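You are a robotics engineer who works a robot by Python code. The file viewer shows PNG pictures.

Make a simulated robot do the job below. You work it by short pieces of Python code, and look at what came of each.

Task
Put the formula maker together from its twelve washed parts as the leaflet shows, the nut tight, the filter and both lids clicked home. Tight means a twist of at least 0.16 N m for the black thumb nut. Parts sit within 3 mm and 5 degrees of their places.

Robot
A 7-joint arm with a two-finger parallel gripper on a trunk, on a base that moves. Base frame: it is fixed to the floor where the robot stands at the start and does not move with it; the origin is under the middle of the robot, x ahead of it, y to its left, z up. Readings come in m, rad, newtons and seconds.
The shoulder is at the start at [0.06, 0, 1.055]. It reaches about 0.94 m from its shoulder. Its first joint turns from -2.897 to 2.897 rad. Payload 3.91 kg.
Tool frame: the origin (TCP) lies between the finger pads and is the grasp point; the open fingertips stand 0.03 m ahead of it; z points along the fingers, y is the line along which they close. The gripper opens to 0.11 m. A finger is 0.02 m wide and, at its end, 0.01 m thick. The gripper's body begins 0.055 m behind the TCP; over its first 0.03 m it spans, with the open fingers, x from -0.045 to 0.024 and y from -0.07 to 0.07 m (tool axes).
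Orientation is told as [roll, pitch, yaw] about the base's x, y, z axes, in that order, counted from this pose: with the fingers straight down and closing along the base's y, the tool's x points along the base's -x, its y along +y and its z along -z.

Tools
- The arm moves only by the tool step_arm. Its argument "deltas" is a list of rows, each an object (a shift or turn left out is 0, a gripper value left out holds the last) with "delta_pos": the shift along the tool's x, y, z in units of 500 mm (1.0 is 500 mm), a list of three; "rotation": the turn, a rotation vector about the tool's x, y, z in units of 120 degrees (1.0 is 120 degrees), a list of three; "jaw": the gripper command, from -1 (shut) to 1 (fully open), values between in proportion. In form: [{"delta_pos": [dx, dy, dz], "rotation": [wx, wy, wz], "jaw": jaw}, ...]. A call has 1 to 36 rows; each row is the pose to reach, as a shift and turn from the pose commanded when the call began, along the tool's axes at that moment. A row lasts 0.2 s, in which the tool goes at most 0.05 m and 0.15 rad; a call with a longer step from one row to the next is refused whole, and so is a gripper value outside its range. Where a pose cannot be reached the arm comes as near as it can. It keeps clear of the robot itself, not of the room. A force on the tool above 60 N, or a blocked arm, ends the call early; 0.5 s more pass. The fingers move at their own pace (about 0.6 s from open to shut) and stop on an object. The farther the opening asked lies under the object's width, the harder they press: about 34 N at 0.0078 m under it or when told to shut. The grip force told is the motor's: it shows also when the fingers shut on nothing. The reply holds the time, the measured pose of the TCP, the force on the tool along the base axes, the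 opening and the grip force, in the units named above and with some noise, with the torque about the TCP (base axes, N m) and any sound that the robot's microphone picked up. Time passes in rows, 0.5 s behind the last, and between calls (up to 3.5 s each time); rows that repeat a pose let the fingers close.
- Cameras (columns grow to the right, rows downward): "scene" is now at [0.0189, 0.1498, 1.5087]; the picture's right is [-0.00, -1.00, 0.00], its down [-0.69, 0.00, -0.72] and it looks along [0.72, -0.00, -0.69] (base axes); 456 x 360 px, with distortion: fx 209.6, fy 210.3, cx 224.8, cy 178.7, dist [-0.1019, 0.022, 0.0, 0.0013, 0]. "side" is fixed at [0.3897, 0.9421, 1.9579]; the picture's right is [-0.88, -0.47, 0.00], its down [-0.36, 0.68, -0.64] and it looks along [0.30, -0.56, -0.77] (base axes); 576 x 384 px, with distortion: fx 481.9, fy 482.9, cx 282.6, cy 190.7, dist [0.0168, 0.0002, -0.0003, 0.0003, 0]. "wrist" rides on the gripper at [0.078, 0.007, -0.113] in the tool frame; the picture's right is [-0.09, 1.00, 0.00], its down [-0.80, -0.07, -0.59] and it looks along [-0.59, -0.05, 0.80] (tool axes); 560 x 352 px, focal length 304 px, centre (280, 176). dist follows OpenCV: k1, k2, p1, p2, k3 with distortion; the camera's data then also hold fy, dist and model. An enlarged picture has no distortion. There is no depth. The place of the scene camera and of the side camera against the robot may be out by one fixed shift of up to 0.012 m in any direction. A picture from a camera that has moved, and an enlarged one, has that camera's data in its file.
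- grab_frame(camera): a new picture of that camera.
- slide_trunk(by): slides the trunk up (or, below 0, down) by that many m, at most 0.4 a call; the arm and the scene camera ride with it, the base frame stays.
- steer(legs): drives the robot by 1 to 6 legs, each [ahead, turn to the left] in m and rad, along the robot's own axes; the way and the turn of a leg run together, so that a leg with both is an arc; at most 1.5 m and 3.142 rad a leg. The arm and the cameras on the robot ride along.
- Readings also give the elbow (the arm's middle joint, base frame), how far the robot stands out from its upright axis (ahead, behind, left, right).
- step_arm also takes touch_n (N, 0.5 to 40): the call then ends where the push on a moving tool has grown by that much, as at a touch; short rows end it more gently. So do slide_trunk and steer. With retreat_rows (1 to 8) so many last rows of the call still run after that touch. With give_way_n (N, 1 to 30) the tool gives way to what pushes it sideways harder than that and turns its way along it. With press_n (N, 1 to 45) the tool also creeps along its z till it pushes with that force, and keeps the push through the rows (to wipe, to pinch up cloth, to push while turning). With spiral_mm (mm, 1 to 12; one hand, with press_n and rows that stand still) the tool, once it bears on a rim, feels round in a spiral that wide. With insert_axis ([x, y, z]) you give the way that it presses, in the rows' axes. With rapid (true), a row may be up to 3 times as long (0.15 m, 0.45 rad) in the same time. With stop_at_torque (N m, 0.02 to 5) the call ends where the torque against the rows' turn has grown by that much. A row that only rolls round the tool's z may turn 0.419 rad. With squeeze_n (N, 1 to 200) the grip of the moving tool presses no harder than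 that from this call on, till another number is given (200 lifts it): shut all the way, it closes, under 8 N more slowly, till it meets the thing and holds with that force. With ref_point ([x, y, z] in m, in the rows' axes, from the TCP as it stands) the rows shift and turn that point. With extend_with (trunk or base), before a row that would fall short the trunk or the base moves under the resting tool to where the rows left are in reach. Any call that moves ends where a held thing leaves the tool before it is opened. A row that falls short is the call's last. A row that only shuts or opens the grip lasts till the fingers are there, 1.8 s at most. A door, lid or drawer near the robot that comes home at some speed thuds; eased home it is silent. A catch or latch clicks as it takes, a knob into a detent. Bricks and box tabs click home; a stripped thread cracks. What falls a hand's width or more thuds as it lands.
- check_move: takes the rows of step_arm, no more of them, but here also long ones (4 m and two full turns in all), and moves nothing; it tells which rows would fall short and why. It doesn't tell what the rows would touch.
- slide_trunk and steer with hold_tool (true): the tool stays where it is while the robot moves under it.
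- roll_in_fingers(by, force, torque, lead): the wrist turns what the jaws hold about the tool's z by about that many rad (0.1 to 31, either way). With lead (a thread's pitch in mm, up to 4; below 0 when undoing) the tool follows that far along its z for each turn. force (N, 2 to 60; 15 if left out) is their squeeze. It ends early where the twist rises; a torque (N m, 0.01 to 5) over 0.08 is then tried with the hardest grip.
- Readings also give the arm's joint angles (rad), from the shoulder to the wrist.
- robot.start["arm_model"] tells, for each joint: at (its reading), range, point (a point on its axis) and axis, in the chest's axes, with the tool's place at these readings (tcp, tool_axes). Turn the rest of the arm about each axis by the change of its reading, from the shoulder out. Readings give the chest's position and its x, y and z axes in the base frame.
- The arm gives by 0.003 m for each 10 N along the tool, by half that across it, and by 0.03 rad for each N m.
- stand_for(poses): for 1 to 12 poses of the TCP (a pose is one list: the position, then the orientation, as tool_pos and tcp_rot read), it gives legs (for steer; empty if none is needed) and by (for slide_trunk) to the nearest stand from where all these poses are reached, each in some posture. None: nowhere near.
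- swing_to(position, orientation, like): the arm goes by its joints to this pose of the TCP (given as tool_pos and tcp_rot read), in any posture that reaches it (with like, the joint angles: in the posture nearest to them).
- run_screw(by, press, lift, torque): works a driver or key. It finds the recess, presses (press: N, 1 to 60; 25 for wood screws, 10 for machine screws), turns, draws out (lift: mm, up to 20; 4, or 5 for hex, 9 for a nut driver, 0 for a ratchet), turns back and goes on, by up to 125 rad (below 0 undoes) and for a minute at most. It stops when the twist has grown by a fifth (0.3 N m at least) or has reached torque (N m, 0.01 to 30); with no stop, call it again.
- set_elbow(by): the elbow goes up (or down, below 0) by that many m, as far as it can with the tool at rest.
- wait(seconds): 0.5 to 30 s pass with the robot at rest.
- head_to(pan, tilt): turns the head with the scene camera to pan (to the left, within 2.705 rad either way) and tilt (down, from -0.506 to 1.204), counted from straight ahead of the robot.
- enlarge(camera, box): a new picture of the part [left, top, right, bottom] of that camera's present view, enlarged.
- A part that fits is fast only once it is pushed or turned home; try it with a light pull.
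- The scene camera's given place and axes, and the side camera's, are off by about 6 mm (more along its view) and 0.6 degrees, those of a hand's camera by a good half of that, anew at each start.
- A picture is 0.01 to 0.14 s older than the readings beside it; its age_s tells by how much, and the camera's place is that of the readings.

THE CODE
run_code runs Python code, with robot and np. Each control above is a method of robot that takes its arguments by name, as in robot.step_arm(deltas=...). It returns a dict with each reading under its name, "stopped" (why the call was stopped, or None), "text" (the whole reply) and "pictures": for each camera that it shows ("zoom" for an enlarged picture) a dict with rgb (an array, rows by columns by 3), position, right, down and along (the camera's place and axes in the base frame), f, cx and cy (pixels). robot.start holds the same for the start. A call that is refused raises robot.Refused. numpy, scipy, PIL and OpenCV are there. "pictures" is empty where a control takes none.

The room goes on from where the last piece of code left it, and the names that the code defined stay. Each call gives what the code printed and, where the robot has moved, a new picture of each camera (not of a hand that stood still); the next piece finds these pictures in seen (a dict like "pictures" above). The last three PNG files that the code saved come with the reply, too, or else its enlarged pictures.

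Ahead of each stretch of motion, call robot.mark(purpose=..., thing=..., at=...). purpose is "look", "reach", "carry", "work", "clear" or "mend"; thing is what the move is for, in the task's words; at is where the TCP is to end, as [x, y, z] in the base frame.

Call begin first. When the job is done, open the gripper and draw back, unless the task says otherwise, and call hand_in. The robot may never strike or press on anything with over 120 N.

Request:
begin()

```text
The code runs in /workdir/runs/start0.
t: 0.0
tool_pos: [0.4508, 0.0344, 1.1927]
tcp_rot: [-0.001, 0.002, -0.001]
ft_force: [0.0, -0.7, -0.1]
ft_torque: [0.02, -0.01, 0.03]
opening: 0.11
grasp_force: 0.1
joint angles: [-0.215, 0.01, -0.129, 1.775, 0.002, 1.356, 0.084]
elbow: [0.1033, 0.0029, 1.435]
trunk travel left (down, up): [-0.5, 0.11]
robot x, y, heading: [-0.001, -0.0012, -0.001]
stands out: [0.495, 0.25, 0.258, 0.258]
chest position: [-0.0009, 0.0, 1.0551]
chest axes: [[1.0, 0.0, 0.0], [0.0, 1.0, -0.0001], [0.0, 0.0001, 1.0]]
head pan, tilt: [-0.003, 0.761]
at 0 s; pictures: scene, wrist, side
```

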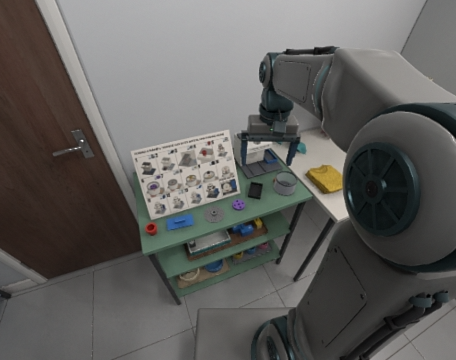

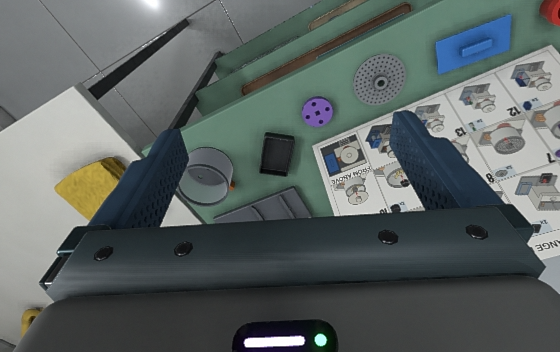

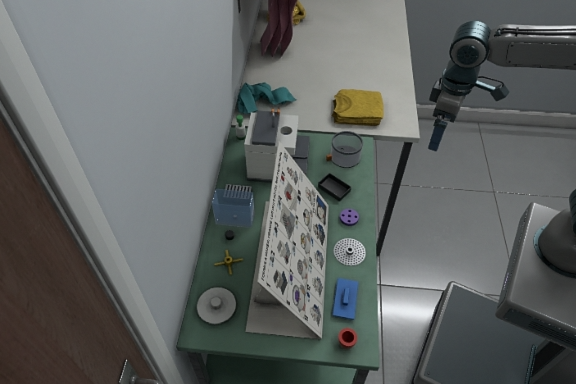

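```python
from PIL import Image
import cv2
print(robot.start.keys())
print(robot.start['arm_model'])
for k,v in robot.start['pictures'].items():
    print(k,{a:b for a,b in v.items() if a!='rgb'})
r=robot.enlarge(camera='scene',box=[125,125,245,225])
print(r['text'])
print(r['pictures']['zoom']['rgb'].shape)
r=robot.enlarge(camera='scene',box=[215,120,315,215])
r=robot.enlarge(camera='side',box=[170,90,400,370])
```

```text
dict_keys(['stopped', 'text', 't', 'tool_pos', 'tcp_rot', 'ft_force', 'ft_torque', 'opening', 'grasp_force', 'joint angles', 'elbow', 'trunk travel left (down, up)', 'robot x, y, heading', 'stands out', 'chest position', 'chest axes', 'head pan, tilt', 'pictures', 'arm_model'])
{'at': [-0.2145, 0.0103, -0.12985, 1.775, 0.0014, 1.35647, 0.0843], 'range': [[-2.86234, 2.86234], [-1.46608, 2.05949], [-2.56563, 2.56563], [0.03491, 2.56563], [-2.86234, 2.86234], [-2.00713, 2.00713], [-3.00197, 3.00197]], 'point': [[0.06, -0.0001, -0.1599], [0.06, -0.0001, 0.0001], [0.0611, 0.0001, 0.1141], [0.1014, 0.0039, 0.3797], [0.2185, 0.0138, 0.3928], [0.4502, 0.0334, 0.3422], [0.4502, 0.0334, 0.2722]], 'axis': [[0.0, 0.0001, -1.0], [-0.2128, 0.9771, 0.0001], [0.01, 0.0021, 0.9999], [-0.0845, 0.9964, -0.0012], [0.9737, 0.0823, -0.2127], [-0.0842, 0.9965, 0.0001], [0.0, 0.0001, -1.0]], 'slides': [False, False, False, False, False, False, False], 'tcp': [0.4502, 0.0334, 0.1372], 'tool_axes': [[-1.0, 0.0, 0.0], [0.0, 1.0, 0.0001], [0.0, 0.0001, -1.0]]}
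scene {'position': array([0.0189, 0.1498, 1.5087]), 'right': array([-2.9e-03, -1.0e+00,  1.0e-04]), 'down': array([-0.6897,  0.002 , -0.7241]), 'along': array([ 0.7241, -0.0022, -0.6897]), 'f': 209.6, 'cx': 224.8, 'cy': 178.7, 'fy': 210.3, 'dist': array([-0.1019,  0.022 ,  0.    ,  0.0013,  0.    ]), 'model': 'radial', 'age_s': 0.052}
wrist {'position': array([0.3718, 0.0397, 1.3057]), 'right': array([8.96e-02, 9.96e-01, 3.00e-04]), 'down': array([ 0.8008, -0.0722,  0.5946]), 'along': array([ 0.5922, -0.053 , -0.8041]), 'f': 303.7, 'cx': 280.0, 'cy': 176.0, 'age_s': 0.035}
side {'position': array([0.3897, 0.9421, 1.9579]), 'right': array([-0.884 , -0.4674,  0.    ]), 'down': array([-0.361 ,  0.6827, -0.6353]), 'along': array([ 0.297 , -0.5616, -0.7723]), 'f': 481.9, 'cx': 282.6, 'cy': 190.7, 'fy': 482.9, 'dist': array([ 0.0168,  0.0002, -0.0003,  0.0003,  0.    ]), 'model': 'radial', 'age_s': 0.047}
3.50 times; it has an f, cx and cy of its own
(360, 456, 3)
at 0 s; pictures: 002_zoom.png, 003_zoom.png, 004_zoom.png
```

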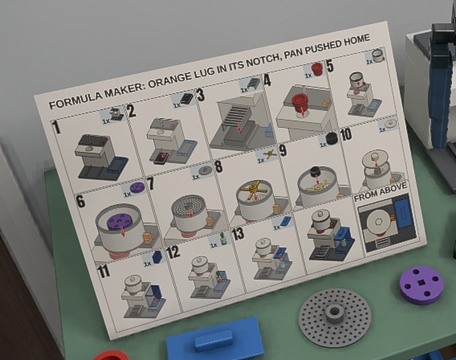

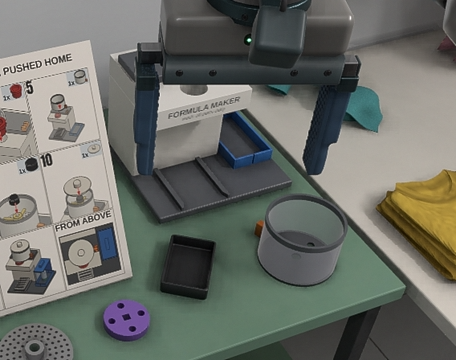

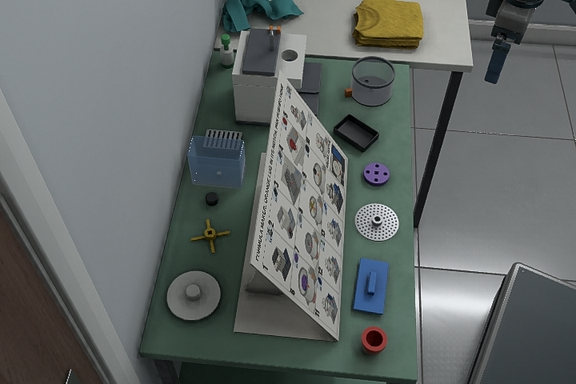

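```python
def zoom(cam,box,name=None,scale=2):
    r=robot.enlarge(camera=cam,box=box)
    p=r['pictures']['zoom']
    im=Image.fromarray(p['rgb'])
    if name:
        im.resize((im.width*scale,im.height*scale),Image.LANCZOS).save(name)
    return p
z1=zoom('scene',[130,140,190,187],'a.png')
z2=zoom('scene',[178,130,238,177],'b.png')
z3=zoom('scene',[138,172,198,219],'c.png')
```

```text
at 0 s; pictures: a.png, b.png, c.png
```

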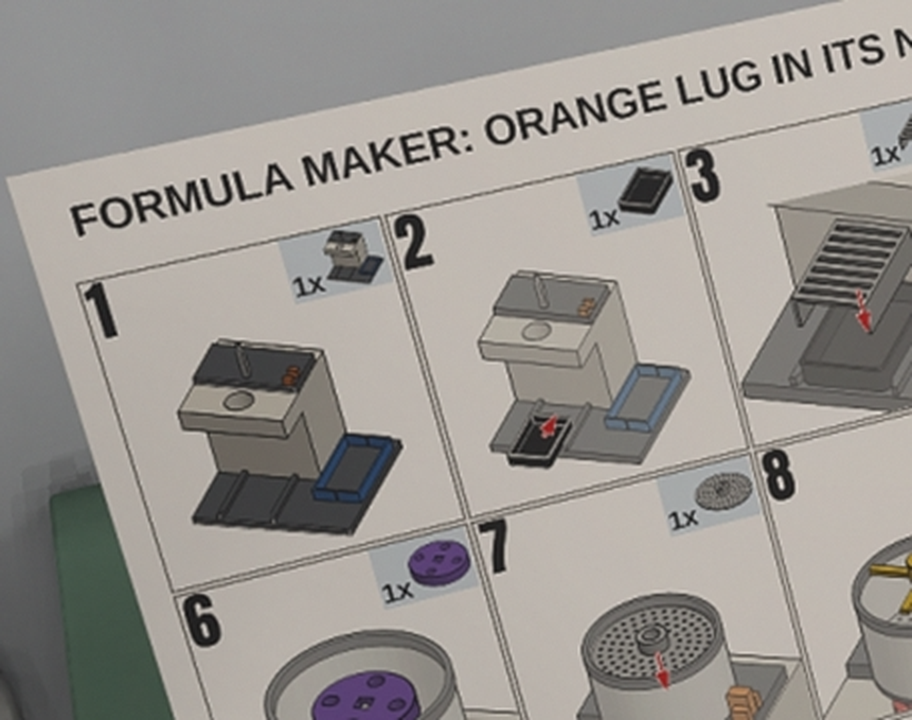

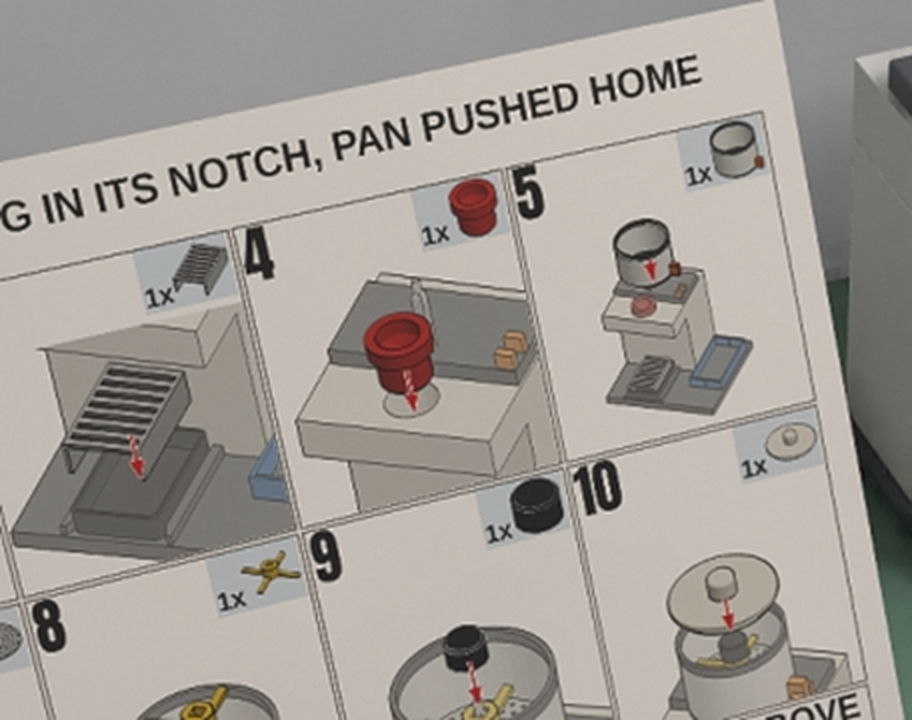

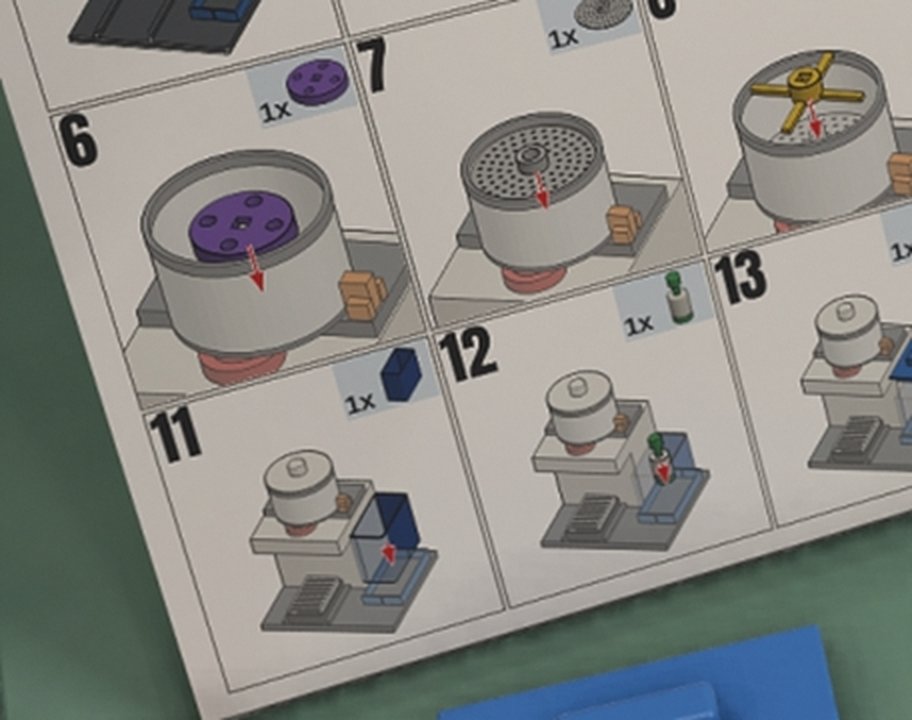

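```python
z1=zoom('scene',[185,158,245,205],'a.png')
z2=zoom('wrist',[305,120,415,215],'b.png')
z3=zoom('wrist',[420,50,560,200],'c.png')
```

```text
at 0 s; pictures: a.png, b.png, c.png
```

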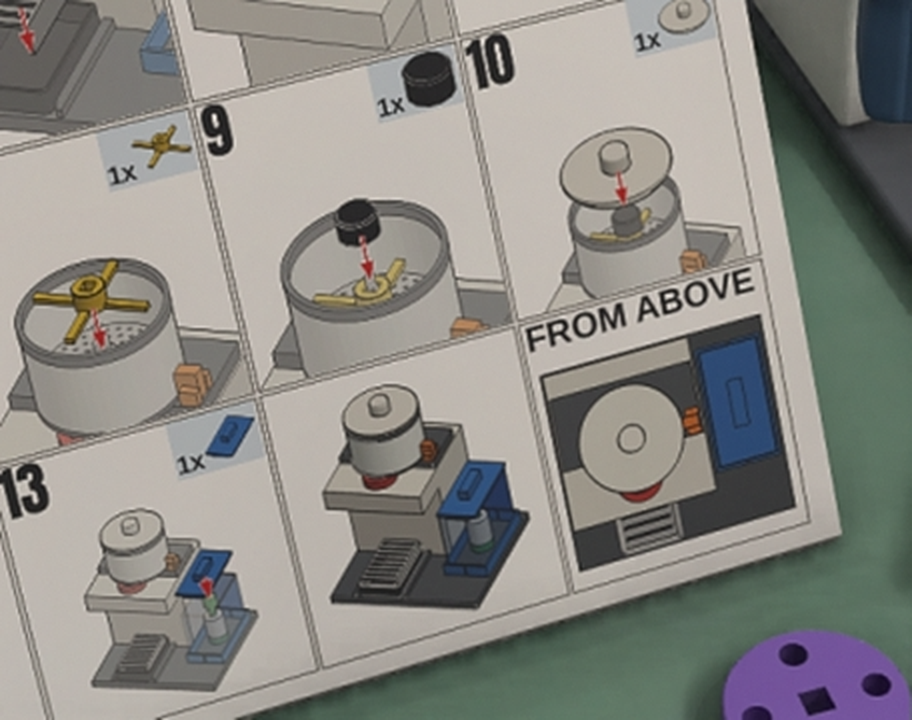

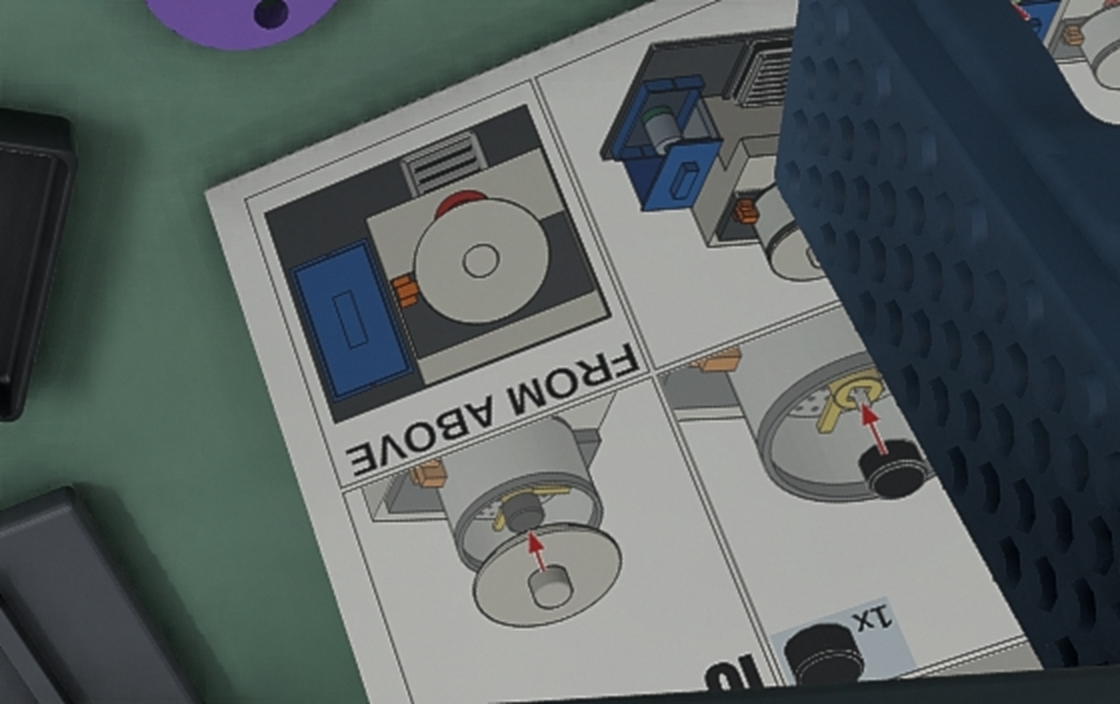

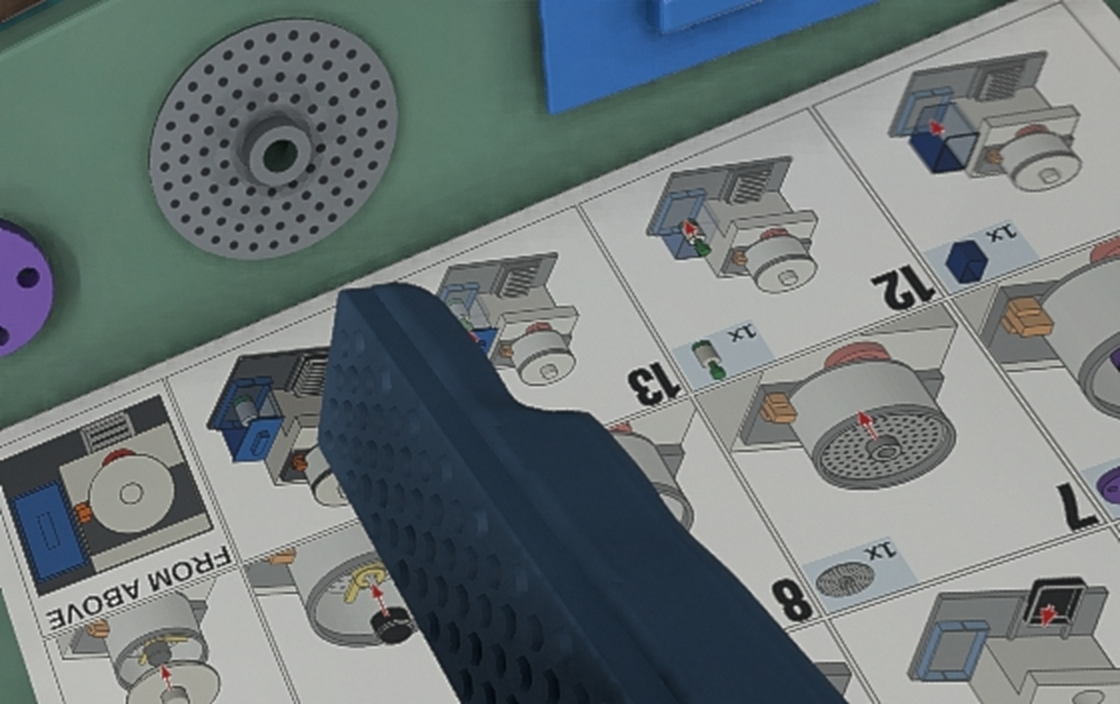

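```python
z1=zoom('side',[225,100,335,190],'a.png')
z2=zoom('side',[185,175,285,275],'b.png')
z3=zoom('side',[305,120,395,230],'c.png')
```

```text
at 0 s; pictures: a.png, b.png, c.png
```

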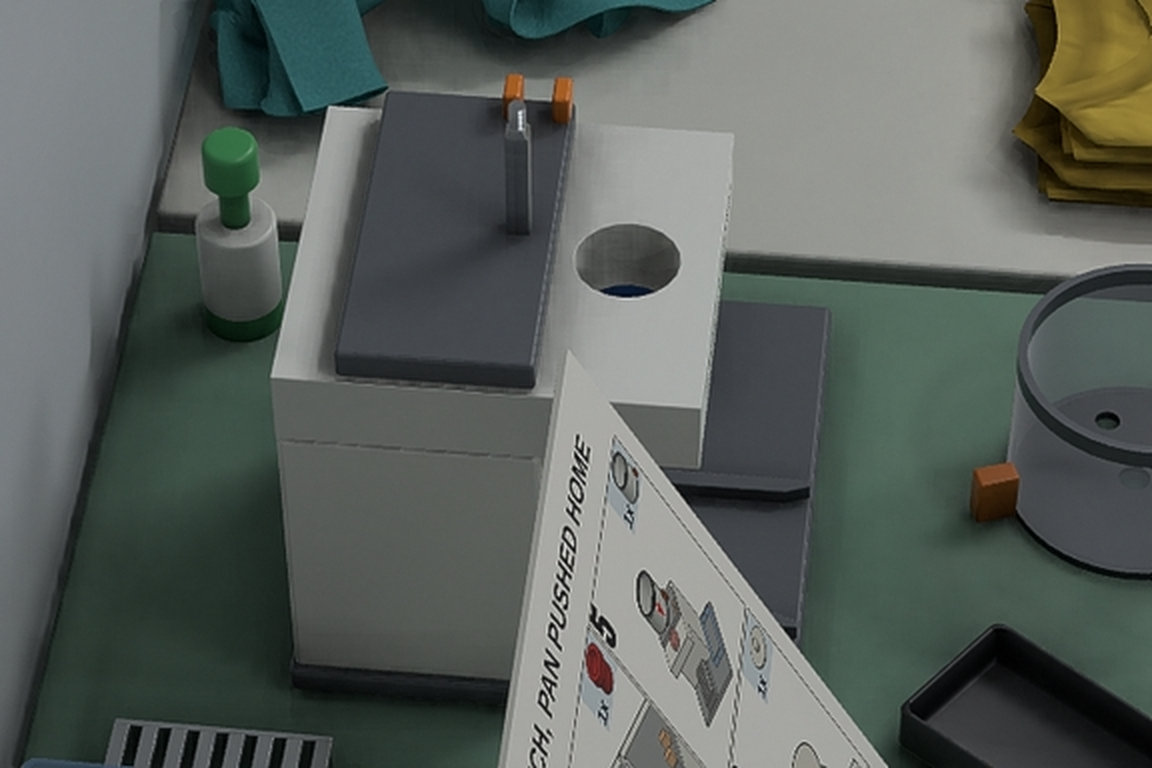

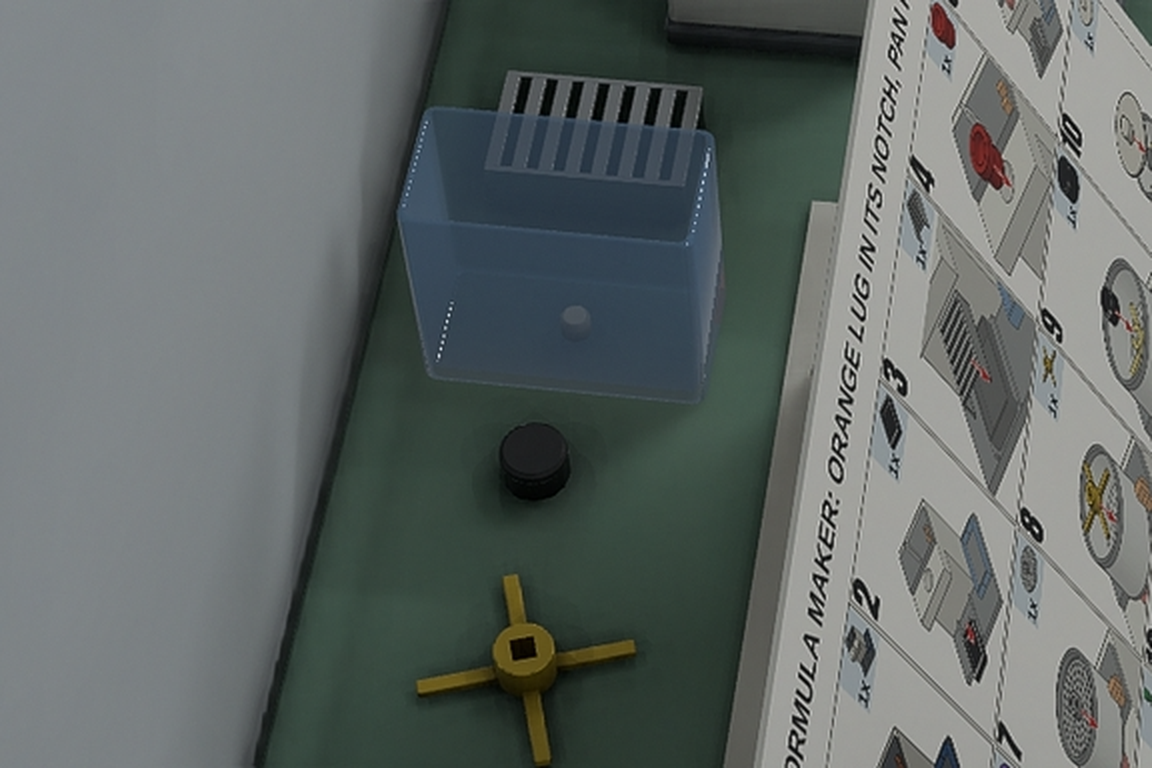

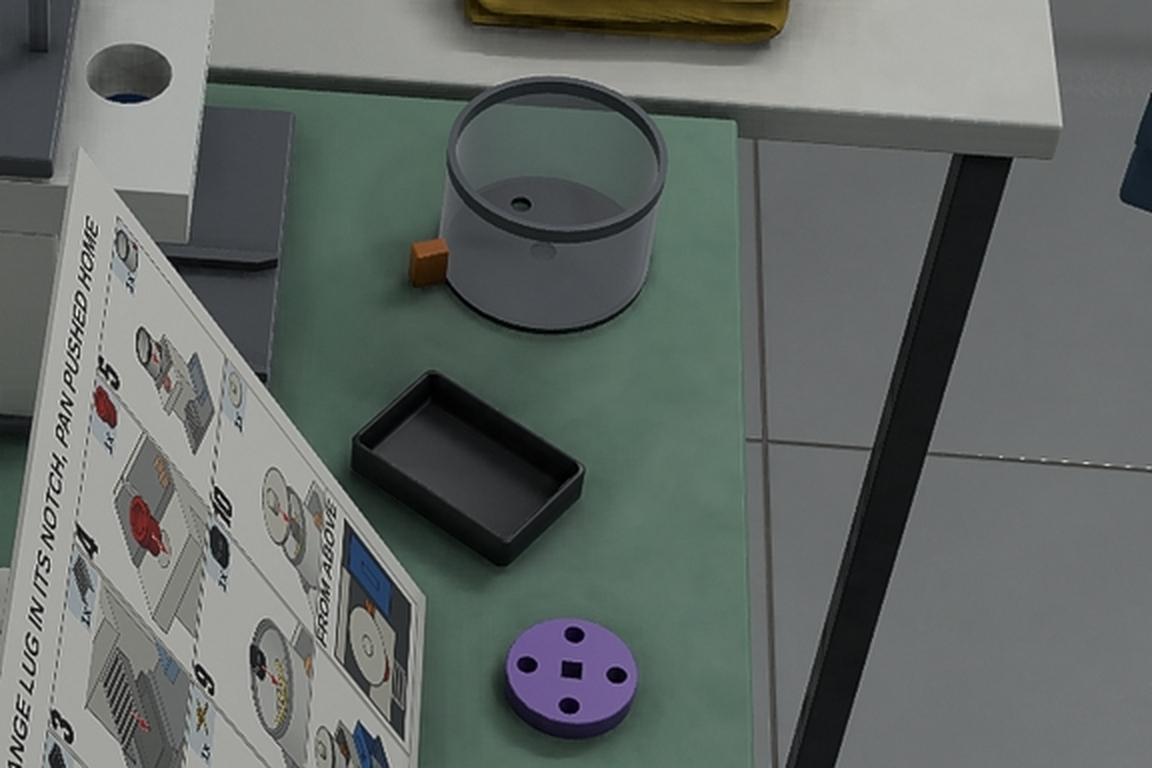

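```python
z1=zoom('side',[180,245,280,335],'a.png')
z2=zoom('side',[305,230,395,360],'b.png')
z3=zoom('scene',[232,125,302,185],'c.png')
```

```text
at 0 s; pictures: a.png, b.png, c.png
```

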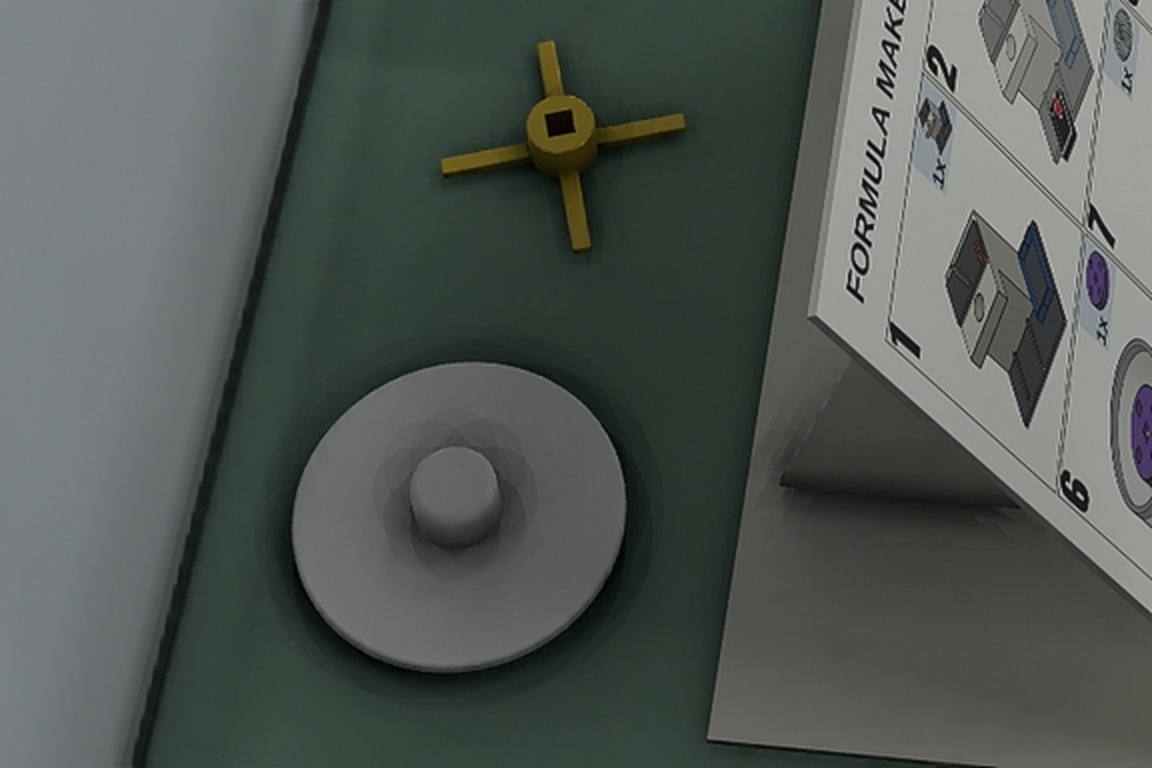

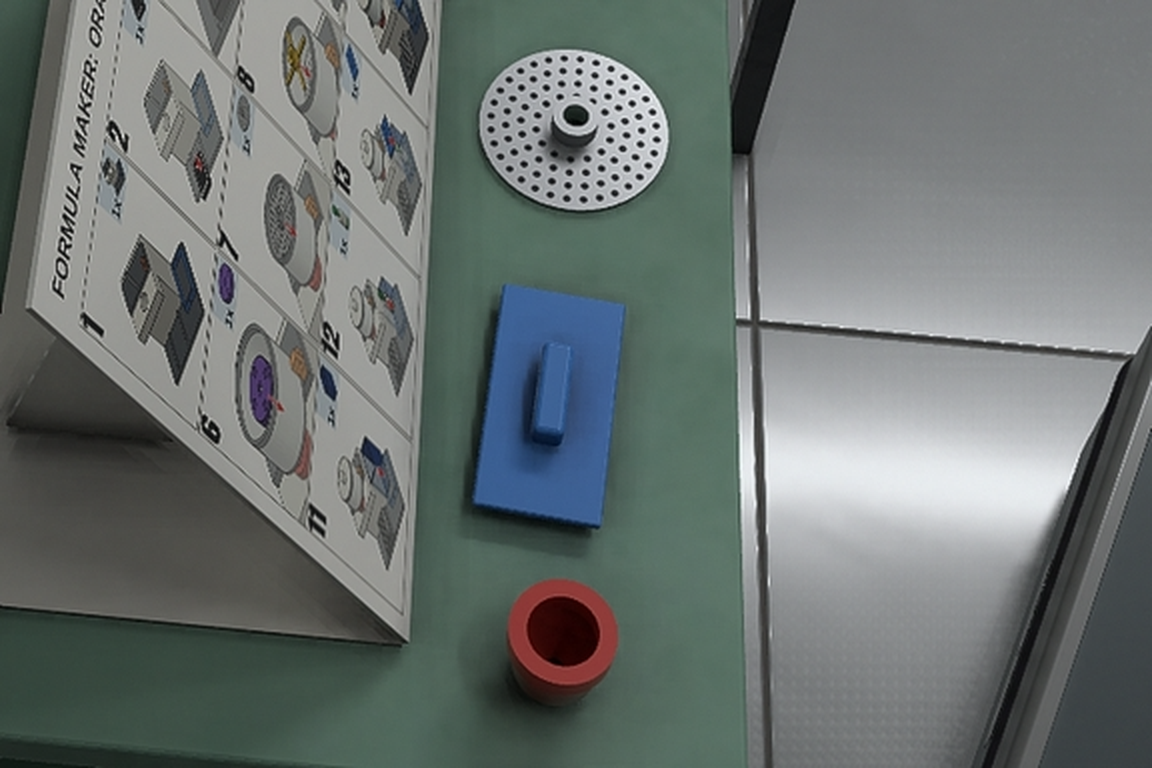

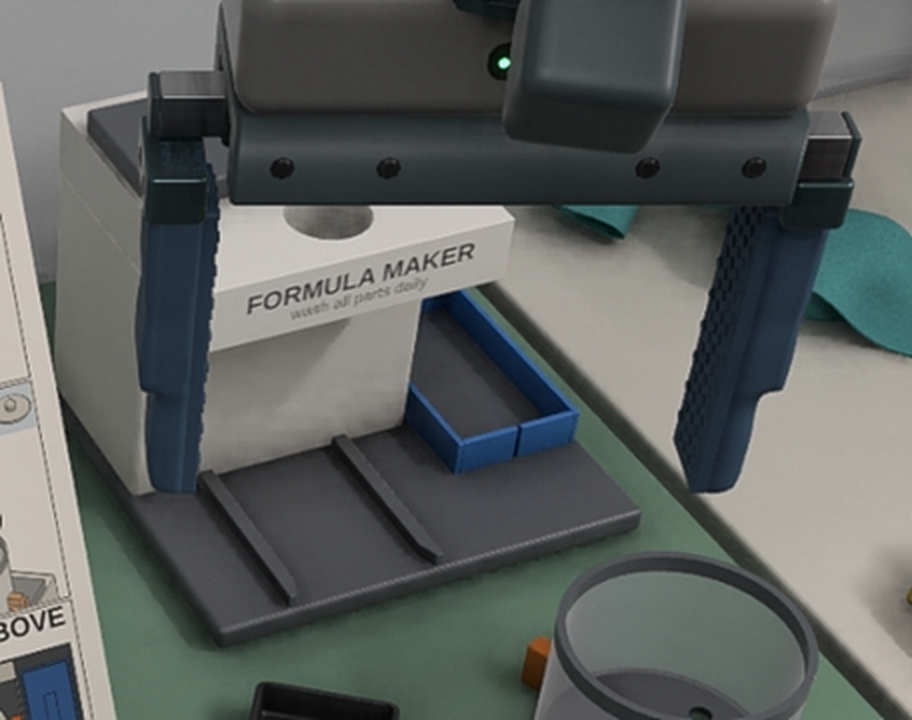

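```python
from scipy.spatial.transform import Rotation as Rot
from scipy.optimize import least_squares
from PIL import ImageDraw
np.set_printoptions(precision=4,suppress=True,linewidth=150)
Z={}
def zoom(cam,box,name=None,scale=2,save=True):
    r=robot.enlarge(camera=cam,box=box)
    p=dict(r['pictures']['zoom'])
    im=Image.fromarray(p['rgb'])
    im=im.resize((im.width*scale,im.height*scale),Image.LANCZOS)
    p['rgb']=np.array(im)
    p['f']=p['f']*scale
    if 'fy' in p: p['fy']=p['fy']*scale
    p['cx']=(p['cx']+0.5)*scale-0.5; p['cy']=(p['cy']+0.5)*scale-0.5
    p['cam']=cam
    if name:
        Z[name]=p
        if save: im.save(name+'.png')
    return p
def ray(p,u,v):
    fx=p['f']; fy=p.get('fy',fx)
    x=(u-p['cx'])/fx; y=(v-p['cy'])/fy
    if 'dist' in p and p['dist'] is not None and np.any(np.abs(p['dist'])>0):
        K=np.array([[fx,0,p['cx']],[0,fy,p['cy']],[0,0,1.]])
        x,y=cv2.undistortPoints(np.array([[[u,v]]],float),K,np.array(p['dist'],float))[0,0]
    d=np.array(p['along'])+x*np.array(p['right'])+y*np.array(p['down'])
    return np.array(p['position'],float),d/np.linalg.norm(d)
def onz(p,u,v,z):
    o,d=ray(p,u,v); return o+d*(z-o[2])/d[2]
def proj(p,X):
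    X=np.asarray(X,float); q=X-np.array(p['position'])
    z=q@np.array(p['along']); x=q@np.array(p['right'])/z; y=q@np.array(p['down'])/z
    if 'dist' in p and p['dist'] is not None:
        k1,k2,p1,p2,k3=p['dist']; r2=x*x+y*y; c=1+k1*r2+k2*r2*r2+k3*r2**3
        x,y=x*c+2*p1*x*y+p2*(r2+2*x*x), y*c+p1*(r2+2*y*y)+2*p2*x*y
    return np.stack([p['cx']+p['f']*x,p['cy']+p.get('fy',p['f'])*y],-1)
def tri(*obs):
    A=np.zeros((3,3));b=np.zeros(3);rs=[]
    for p,u,v in obs:
        o,d=ray(p,u,v);M=np.eye(3)-np.outer(d,d);A+=M;b+=M@o;rs.append((o,M))
    X=np.linalg.solve(A,b)
    return X,[round(float(np.linalg.norm(M@(X-o))),4) for o,M in rs]
p=zoom('scene',[215,170,305,225],'s1')
print({a:b for a,b in p.items() if a!='rgb'})
p=zoom('scene',[135,190,225,245],'s2')
p=zoom('wrist',[175,60,415,230],'w1')
print({a:b for a,b in p.items() if a!='rgb'})
```

```text
{'position': array([0.0189, 0.1498, 1.5087]), 'right': array([-0.0029, -1.    ,  0.0001]), 'down': array([-0.6897,  0.002 , -0.7241]), 'along': array([ 0.7241, -0.0022, -0.6897]), 'f': 2087.2, 'cx': 98.7, 'cy': 169.5, 'age_s': 0.052, 'cam': 'scene'}
{'position': array([0.3718, 0.0397, 1.3057]), 'right': array([0.0896, 0.996 , 0.0003]), 'down': array([ 0.8008, -0.0722,  0.5946]), 'along': array([ 0.5922, -0.053 , -0.8041]), 'f': 1257.8, 'cx': 498.3, 'cy': 480.9, 'age_s': 0.035, 'cam': 'wrist'}
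at 0 s; pictures: s1.png, s2.png, w1.png
```

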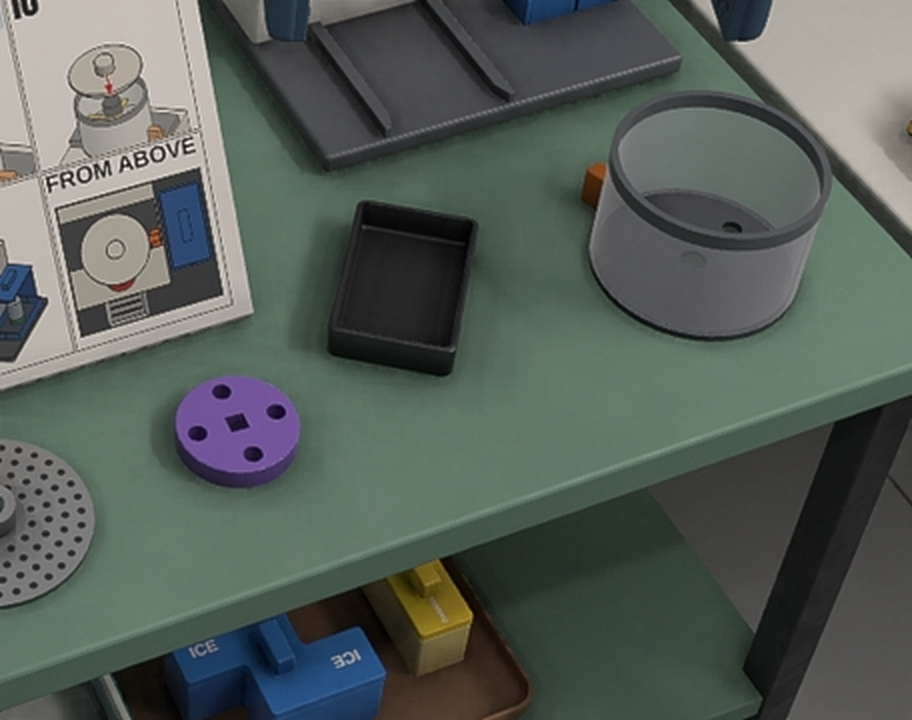

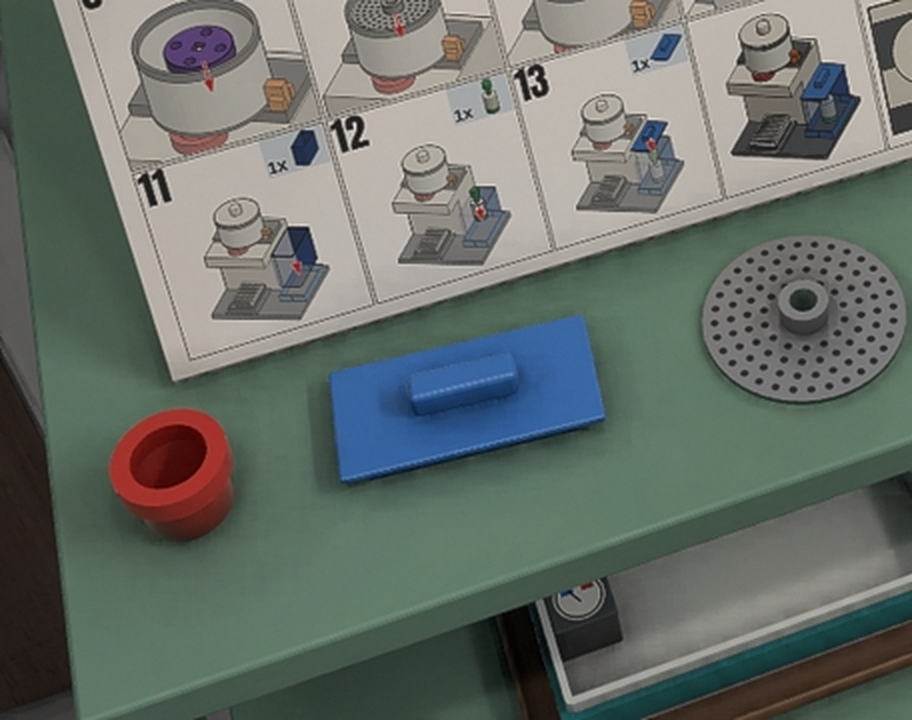

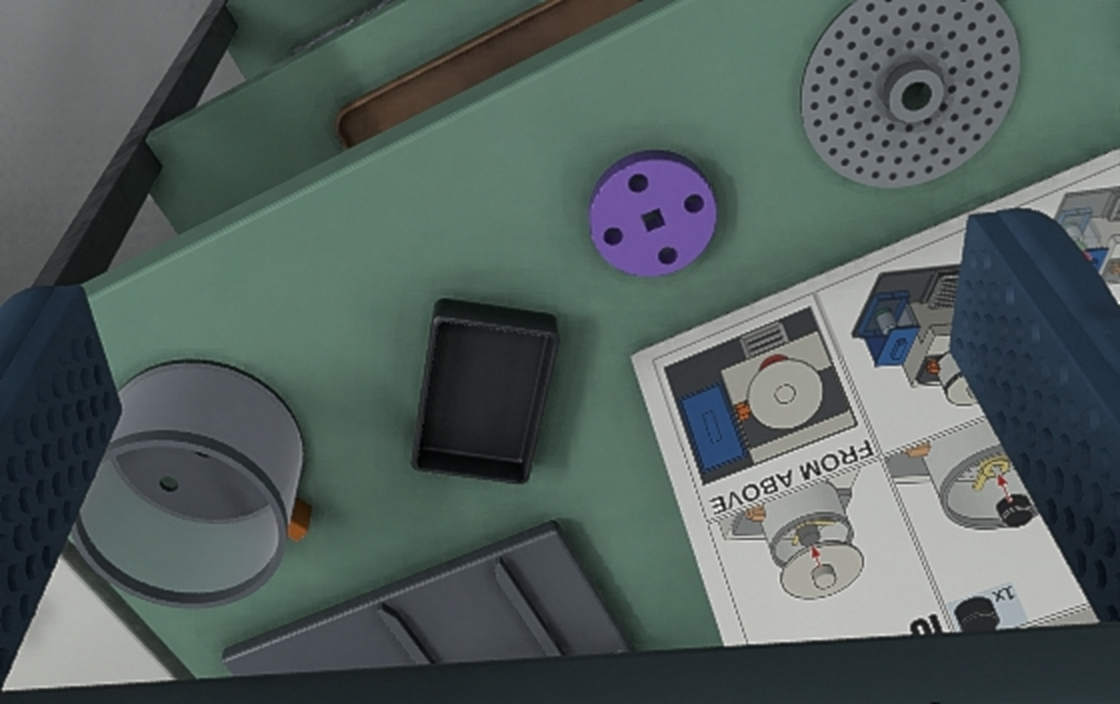

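```python
zoom('side',[225,100,335,190],'dA',save=False)
zoom('side',[185,175,285,275],'dB',save=False)
zoom('side',[305,120,395,230],'dC',save=False)
zoom('side',[180,245,280,335],'dD',save=False)
zoom('side',[305,230,395,360],'dE',save=False)
zoom('scene',[232,125,302,185],'s3',save=False)
zoom('wrist',[420,50,560,200],'w2',save=False)
zoom('scene',[125,125,245,225],'s0',scale=1,save=False)
s1,s2,s3,w1,w2,dA,dB,dC,dD,dE=[Z[k] for k in 's1 s2 s3 w1 w2 dA dB dC dD dE'.split()]
print('wheel',tri((s1,237,422),(w1,652,219),(dC,572,669)))
print(' s-w',tri((s1,237,422),(w1,652,219)),' s-d',tri((s1,237,422),(dC,572,669)),' w-d',tri((w1,652,219),(dC,572,669)))
print('sieve hub',tri((s2,803,300),(w1,917,95),(dE,575,117)))
print('leaflet corner R',tri((s1,253,312),(w1,632,356),(dC,425,597)))
print('leaflet corner L',tri((s2,174,378),(dE,408,641)))
print('funnel top',tri((s2,168,455),(dE,563,631)))
print('bowl hole',tri((s1,732,227),(w1,169,484),(dC,521,204)))
print('plate front R',tri((s1,680,58),(w1,224,656),(dC,293,113)))
print('plate front L',tri((s1,326,160),(w1,556,524)))
print('hole',tri((s3,329,215),(dA,628,260)))
print('head front R',tri((s3,514,216),(dA,734,134)))
print('head back L',tri((s3,62,109),(dA,272,377)))
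```

```text
wheel (array([0.6147, 0.0859, 0.7884]), [0.0019, 0.0006, 0.0018])
 s-w (array([0.6176, 0.0865, 0.7825]), [0.0005, 0.0005])  s-d (array([0.6148, 0.0854, 0.7877]), [0.0018, 0.0018])  w-d (array([0.6149, 0.086 , 0.7904]), [0.0007, 0.0007])
sieve hub (array([0.5679, 0.1957, 0.7898]), [0.0015, 0.0014, 0.0004])
leaflet corner R (array([0.6884, 0.0749, 0.7812]), [0.0025, 0.0014, 0.0022])
leaflet corner L (array([0.5327, 0.463 , 0.7776]), [0.0026, 0.0026])
funnel top (array([0.4735, 0.4421, 0.81  ]), [0.0024, 0.0024])
bowl hole (array([ 0.7469, -0.1671,  0.7788]), [0.0031, 0.0007, 0.0038])
plate front R (array([ 0.8691, -0.1652,  0.784 ]), [0.003, 0.0025, 0.0054])
plate front L (array([0.7865, 0.0328, 0.7842]), [0.0004, 0.0004])
hole (array([ 0.882 , -0.0117,  0.9357]), [0.004, 0.004])
head front R (array([ 0.8778, -0.0871,  0.9377]), [0.0039, 0.0039])
head back L (array([0.9655, 0.0961, 0.9343]), [0.0033, 0.0033])
at 0 s; pictures: 025_zoom.png, 026_zoom.png, 027_zoom.png
```

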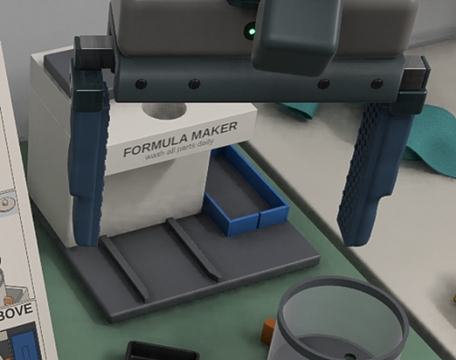

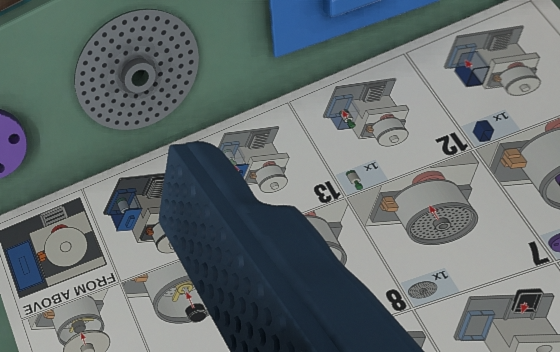

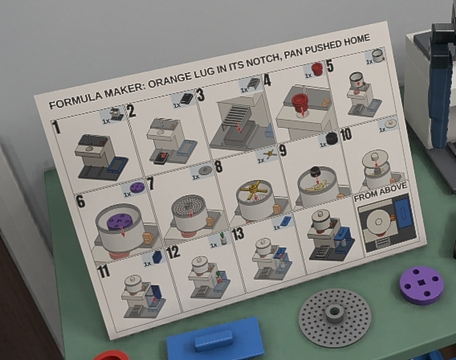

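```python
S=robot.start['pictures']; sd=S['side']; sc=S['scene']
T=0.775
s0=Z['s0']
print('leaflet top L',tri((s0,35,94),(dD,808,316)),tri((s0,35,94),(dE,26,308)))
print('leaflet top R',tri((s0,387,21),(dA,569,350)))
print('trolley FR',onz(dC,737,122,T),'FL',onz(sd,381,368,T),onz(s2,80,715,T),'BL',onz(sd,178,346,T),'BR',onz(dA,155,233,T))
print('lid',onz(dD,459,515,T+0.006),'stirrer',onz(dD,561,123,T+0.02),'nut',onz(dB,535,447,T+0.02))
print('tank bottom',[onz(dB,*q,T) for q in [(428,378),(703,403),(727,292),(455,270)]])
print('grate',[onz(dB,*q,T+0.025) for q in [(508,71),(703,87),(684,186),(485,169)]])
print('filter',onz(dA,243,315,T))
print('pan',[tri((s1,*a),(w1,*b),(dC,*c)) for a,b,c in [((360,202),(527,482),(352,437)),((478,219),(413,466),(432,370)),((454,351),(434,316),(585,466)),((329,329),(557,335),(503,544))]])
print('tank lid',[tri((s2,*a),(dE,*c)) for a,c in [((331,375),(474,503)),((582,316),(504,285)),((605,418),(626,304)),((342,481),(600,525))]])
print('floor base',[onz(sd,*q,0.25) for q in [(452,282),(418,383)]],[onz(sc,*q,0.25) for q in [(199,309),(295,309)]])
print('stand back',onz(dD,708,741,T),onz(dB,811,202,T))
print('rails',[onz(s3,*q,T+0.016) for q in [(207,473),(290,590),(340,437),(436,550)]])
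print('head top',[onz(dA,*q,0.936) for q in [(272,377),(329,107),(734,134),(700,408)]])
print('shaft base',onz(dA,520,232,0.944))
zoom('side',[400,180,576,384],'a')
zoom('scene',[120,200,340,360],'b')
```

```text
leaflet top L (array([0.6763, 0.5183, 1.0327]), [0.001, 0.001]) (array([0.6762, 0.5183, 1.0327]), [0.001, 0.001])
leaflet top R (array([0.8309, 0.1272, 1.0361]), [0.0038, 0.0038])
trolley FR [ 0.6779 -0.2782  0.775 ] FL [0.3719 0.4633 0.775 ] [0.3857 0.4594 0.775 ] BL [0.8412 0.6498 0.775 ] BR [ 1.1444 -0.0898  0.775 ]
lid [0.8142 0.5143 0.781 ] stirrer [0.8552 0.3869 0.795 ] nut [0.8985 0.3098 0.795 ]
tank bottom [array([0.9615, 0.2907, 0.775 ]), array([0.8605, 0.2508, 0.775 ]), array([0.8792, 0.1998, 0.775 ]), array([0.9808, 0.2411, 0.775 ])]
grate [array([1.0043, 0.1596, 0.8   ]), array([0.9296, 0.1298, 0.8   ]), array([0.9103, 0.1778, 0.8   ]), array([0.9851, 0.2075, 0.8   ])]
filter [ 1.0869 -0.0651  0.775 ]
pan [(array([0.7506, 0.0188, 0.7943]), [0.0036, 0.0016, 0.0043]), (array([ 0.7365, -0.0369,  0.7939]), [0.0018, 0.0013, 0.0029]), (array([ 0.6515, -0.0154,  0.7949]), [0.0028, 0.0004, 0.0032]), (array([0.6673, 0.0404, 0.7924]), [0.0026, 0.0006, 0.0024])]
tank lid [(array([0.5322, 0.3946, 0.7816]), [0.0015, 0.0015]), (array([0.5629, 0.2909, 0.783 ]), [0.0003, 0.0003]), (array([0.509 , 0.275 , 0.7854]), [0.0003, 0.0003]), (array([0.4791, 0.3792, 0.7836]), [0.0016, 0.0016])]
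floor base [array([ 0.2348, -0.2002,  0.25  ]), array([0.2337, 0.2393, 0.25  ])] [array([0.3225, 0.289 , 0.25  ]), array([ 0.316 , -0.2319,  0.25  ])]
stand back [0.7106 0.5391 0.775 ] [0.8718 0.1444 0.775 ]
rails [array([0.885 , 0.0305, 0.791 ]), array([0.806 , 0.0009, 0.791 ]), array([ 0.9108, -0.0329,  0.791 ]), array([ 0.8319, -0.0658,  0.791 ])]
head top [array([0.9672, 0.0937, 0.936 ]), array([ 1.0205, -0.0371,  0.936 ]), array([ 0.8813, -0.0939,  0.936 ]), array([0.8285, 0.0374, 0.936 ])]
shaft base [ 0.9217 -0.0037  0.944 ]
at 0 s; pictures: a.png, b.png
```

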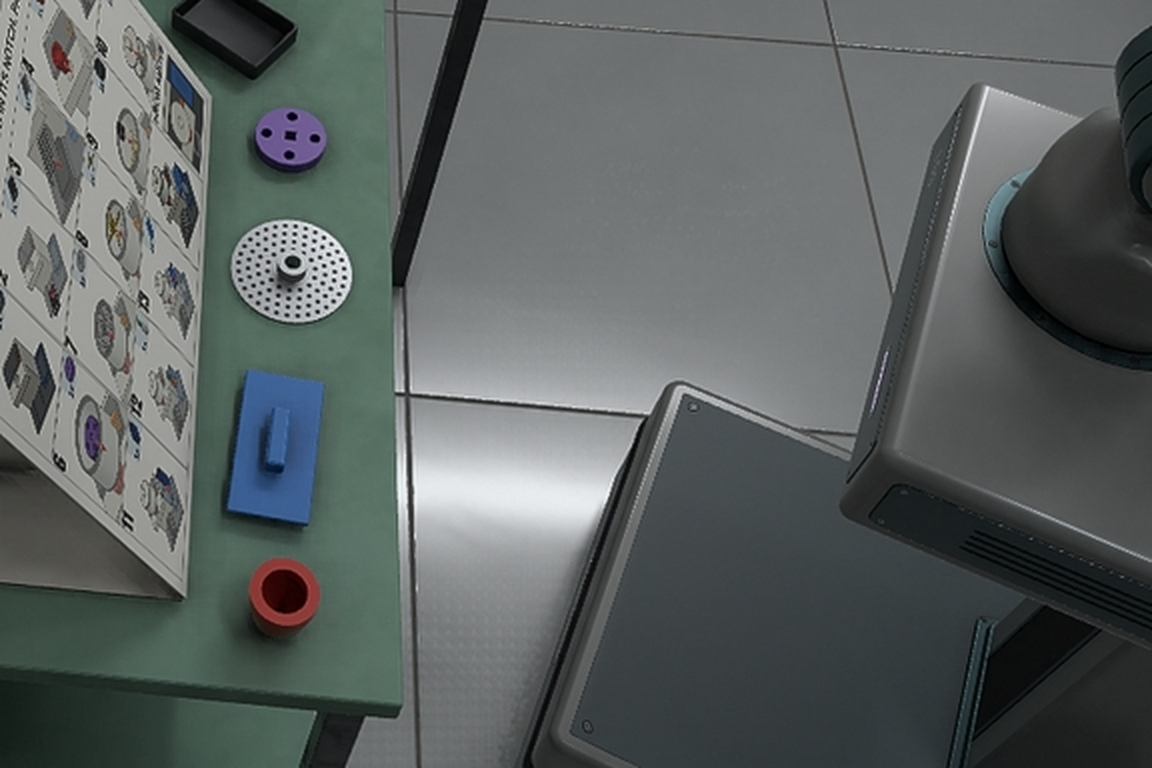

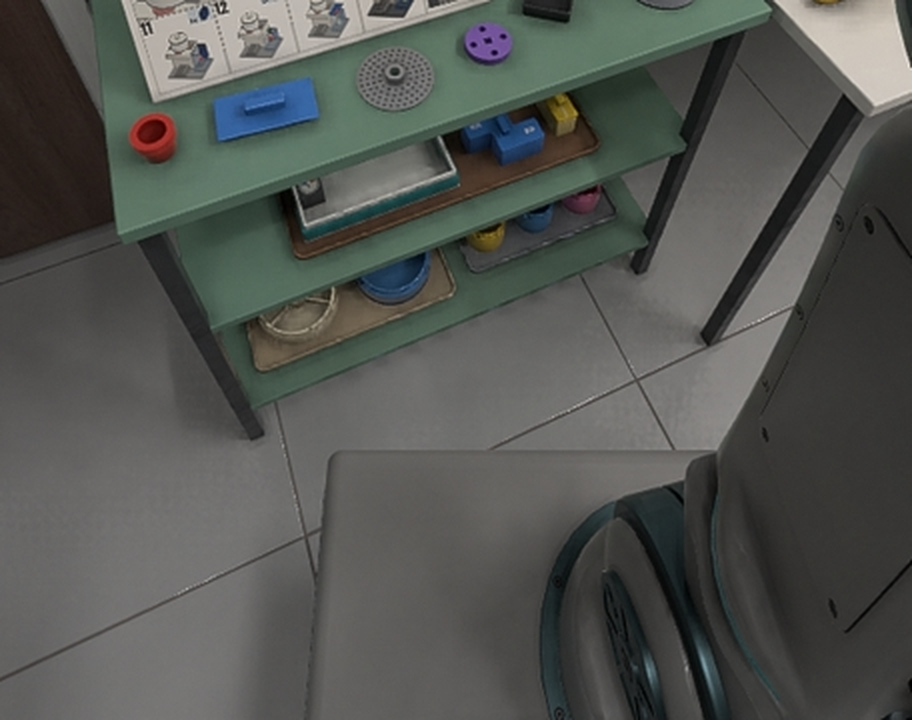

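```python
TH=np.radians(22.2)
U=np.array([np.cos(TH),np.sin(TH),0]);V=np.array([-np.sin(TH),np.cos(TH),0]);W=np.array([0,0,1.])
M=np.stack([U,V,W],1)
def uv(X): return np.asarray(X)@M
def xy(q): return M@np.asarray(q,float)
zoom('side',[410,10,576,160],'h1')
zoom('scene',[225,35,345,170],'h2')
zoom('side',[130,280,400,384],'h3')
b=Z['b']
print('leg FL foot',uv(onz(b,255,438,0)),'leg FR foot',uv(onz(b,640,273,0)),'table leg',uv(onz(b,710,345,0)))
print('white corner',tri((b,872,104),(dC,1062,127)),uv(tri((b,872,104),(dC,1062,127))[0]))
print(robot.check_move(deltas=[{'delta_pos':[-0.2,0,0.2]}]))
```

```text
leg FL foot [0.5478 0.2645 0.    ] leg FR foot [ 0.5406 -0.4863  0.    ] table leg [ 0.3801 -0.5307  0.    ]
white corner (array([ 0.5302, -0.3365,  0.7826]), [0.0043, 0.0043]) [ 0.3637 -0.5119  0.7826]
{'stopped': None, 'text': 'every row is in reach', 'every row is in reach': '', 'pictures': {}}
at 0 s; pictures: scene, wrist, side, h1.png, h2.png, h3.png
```

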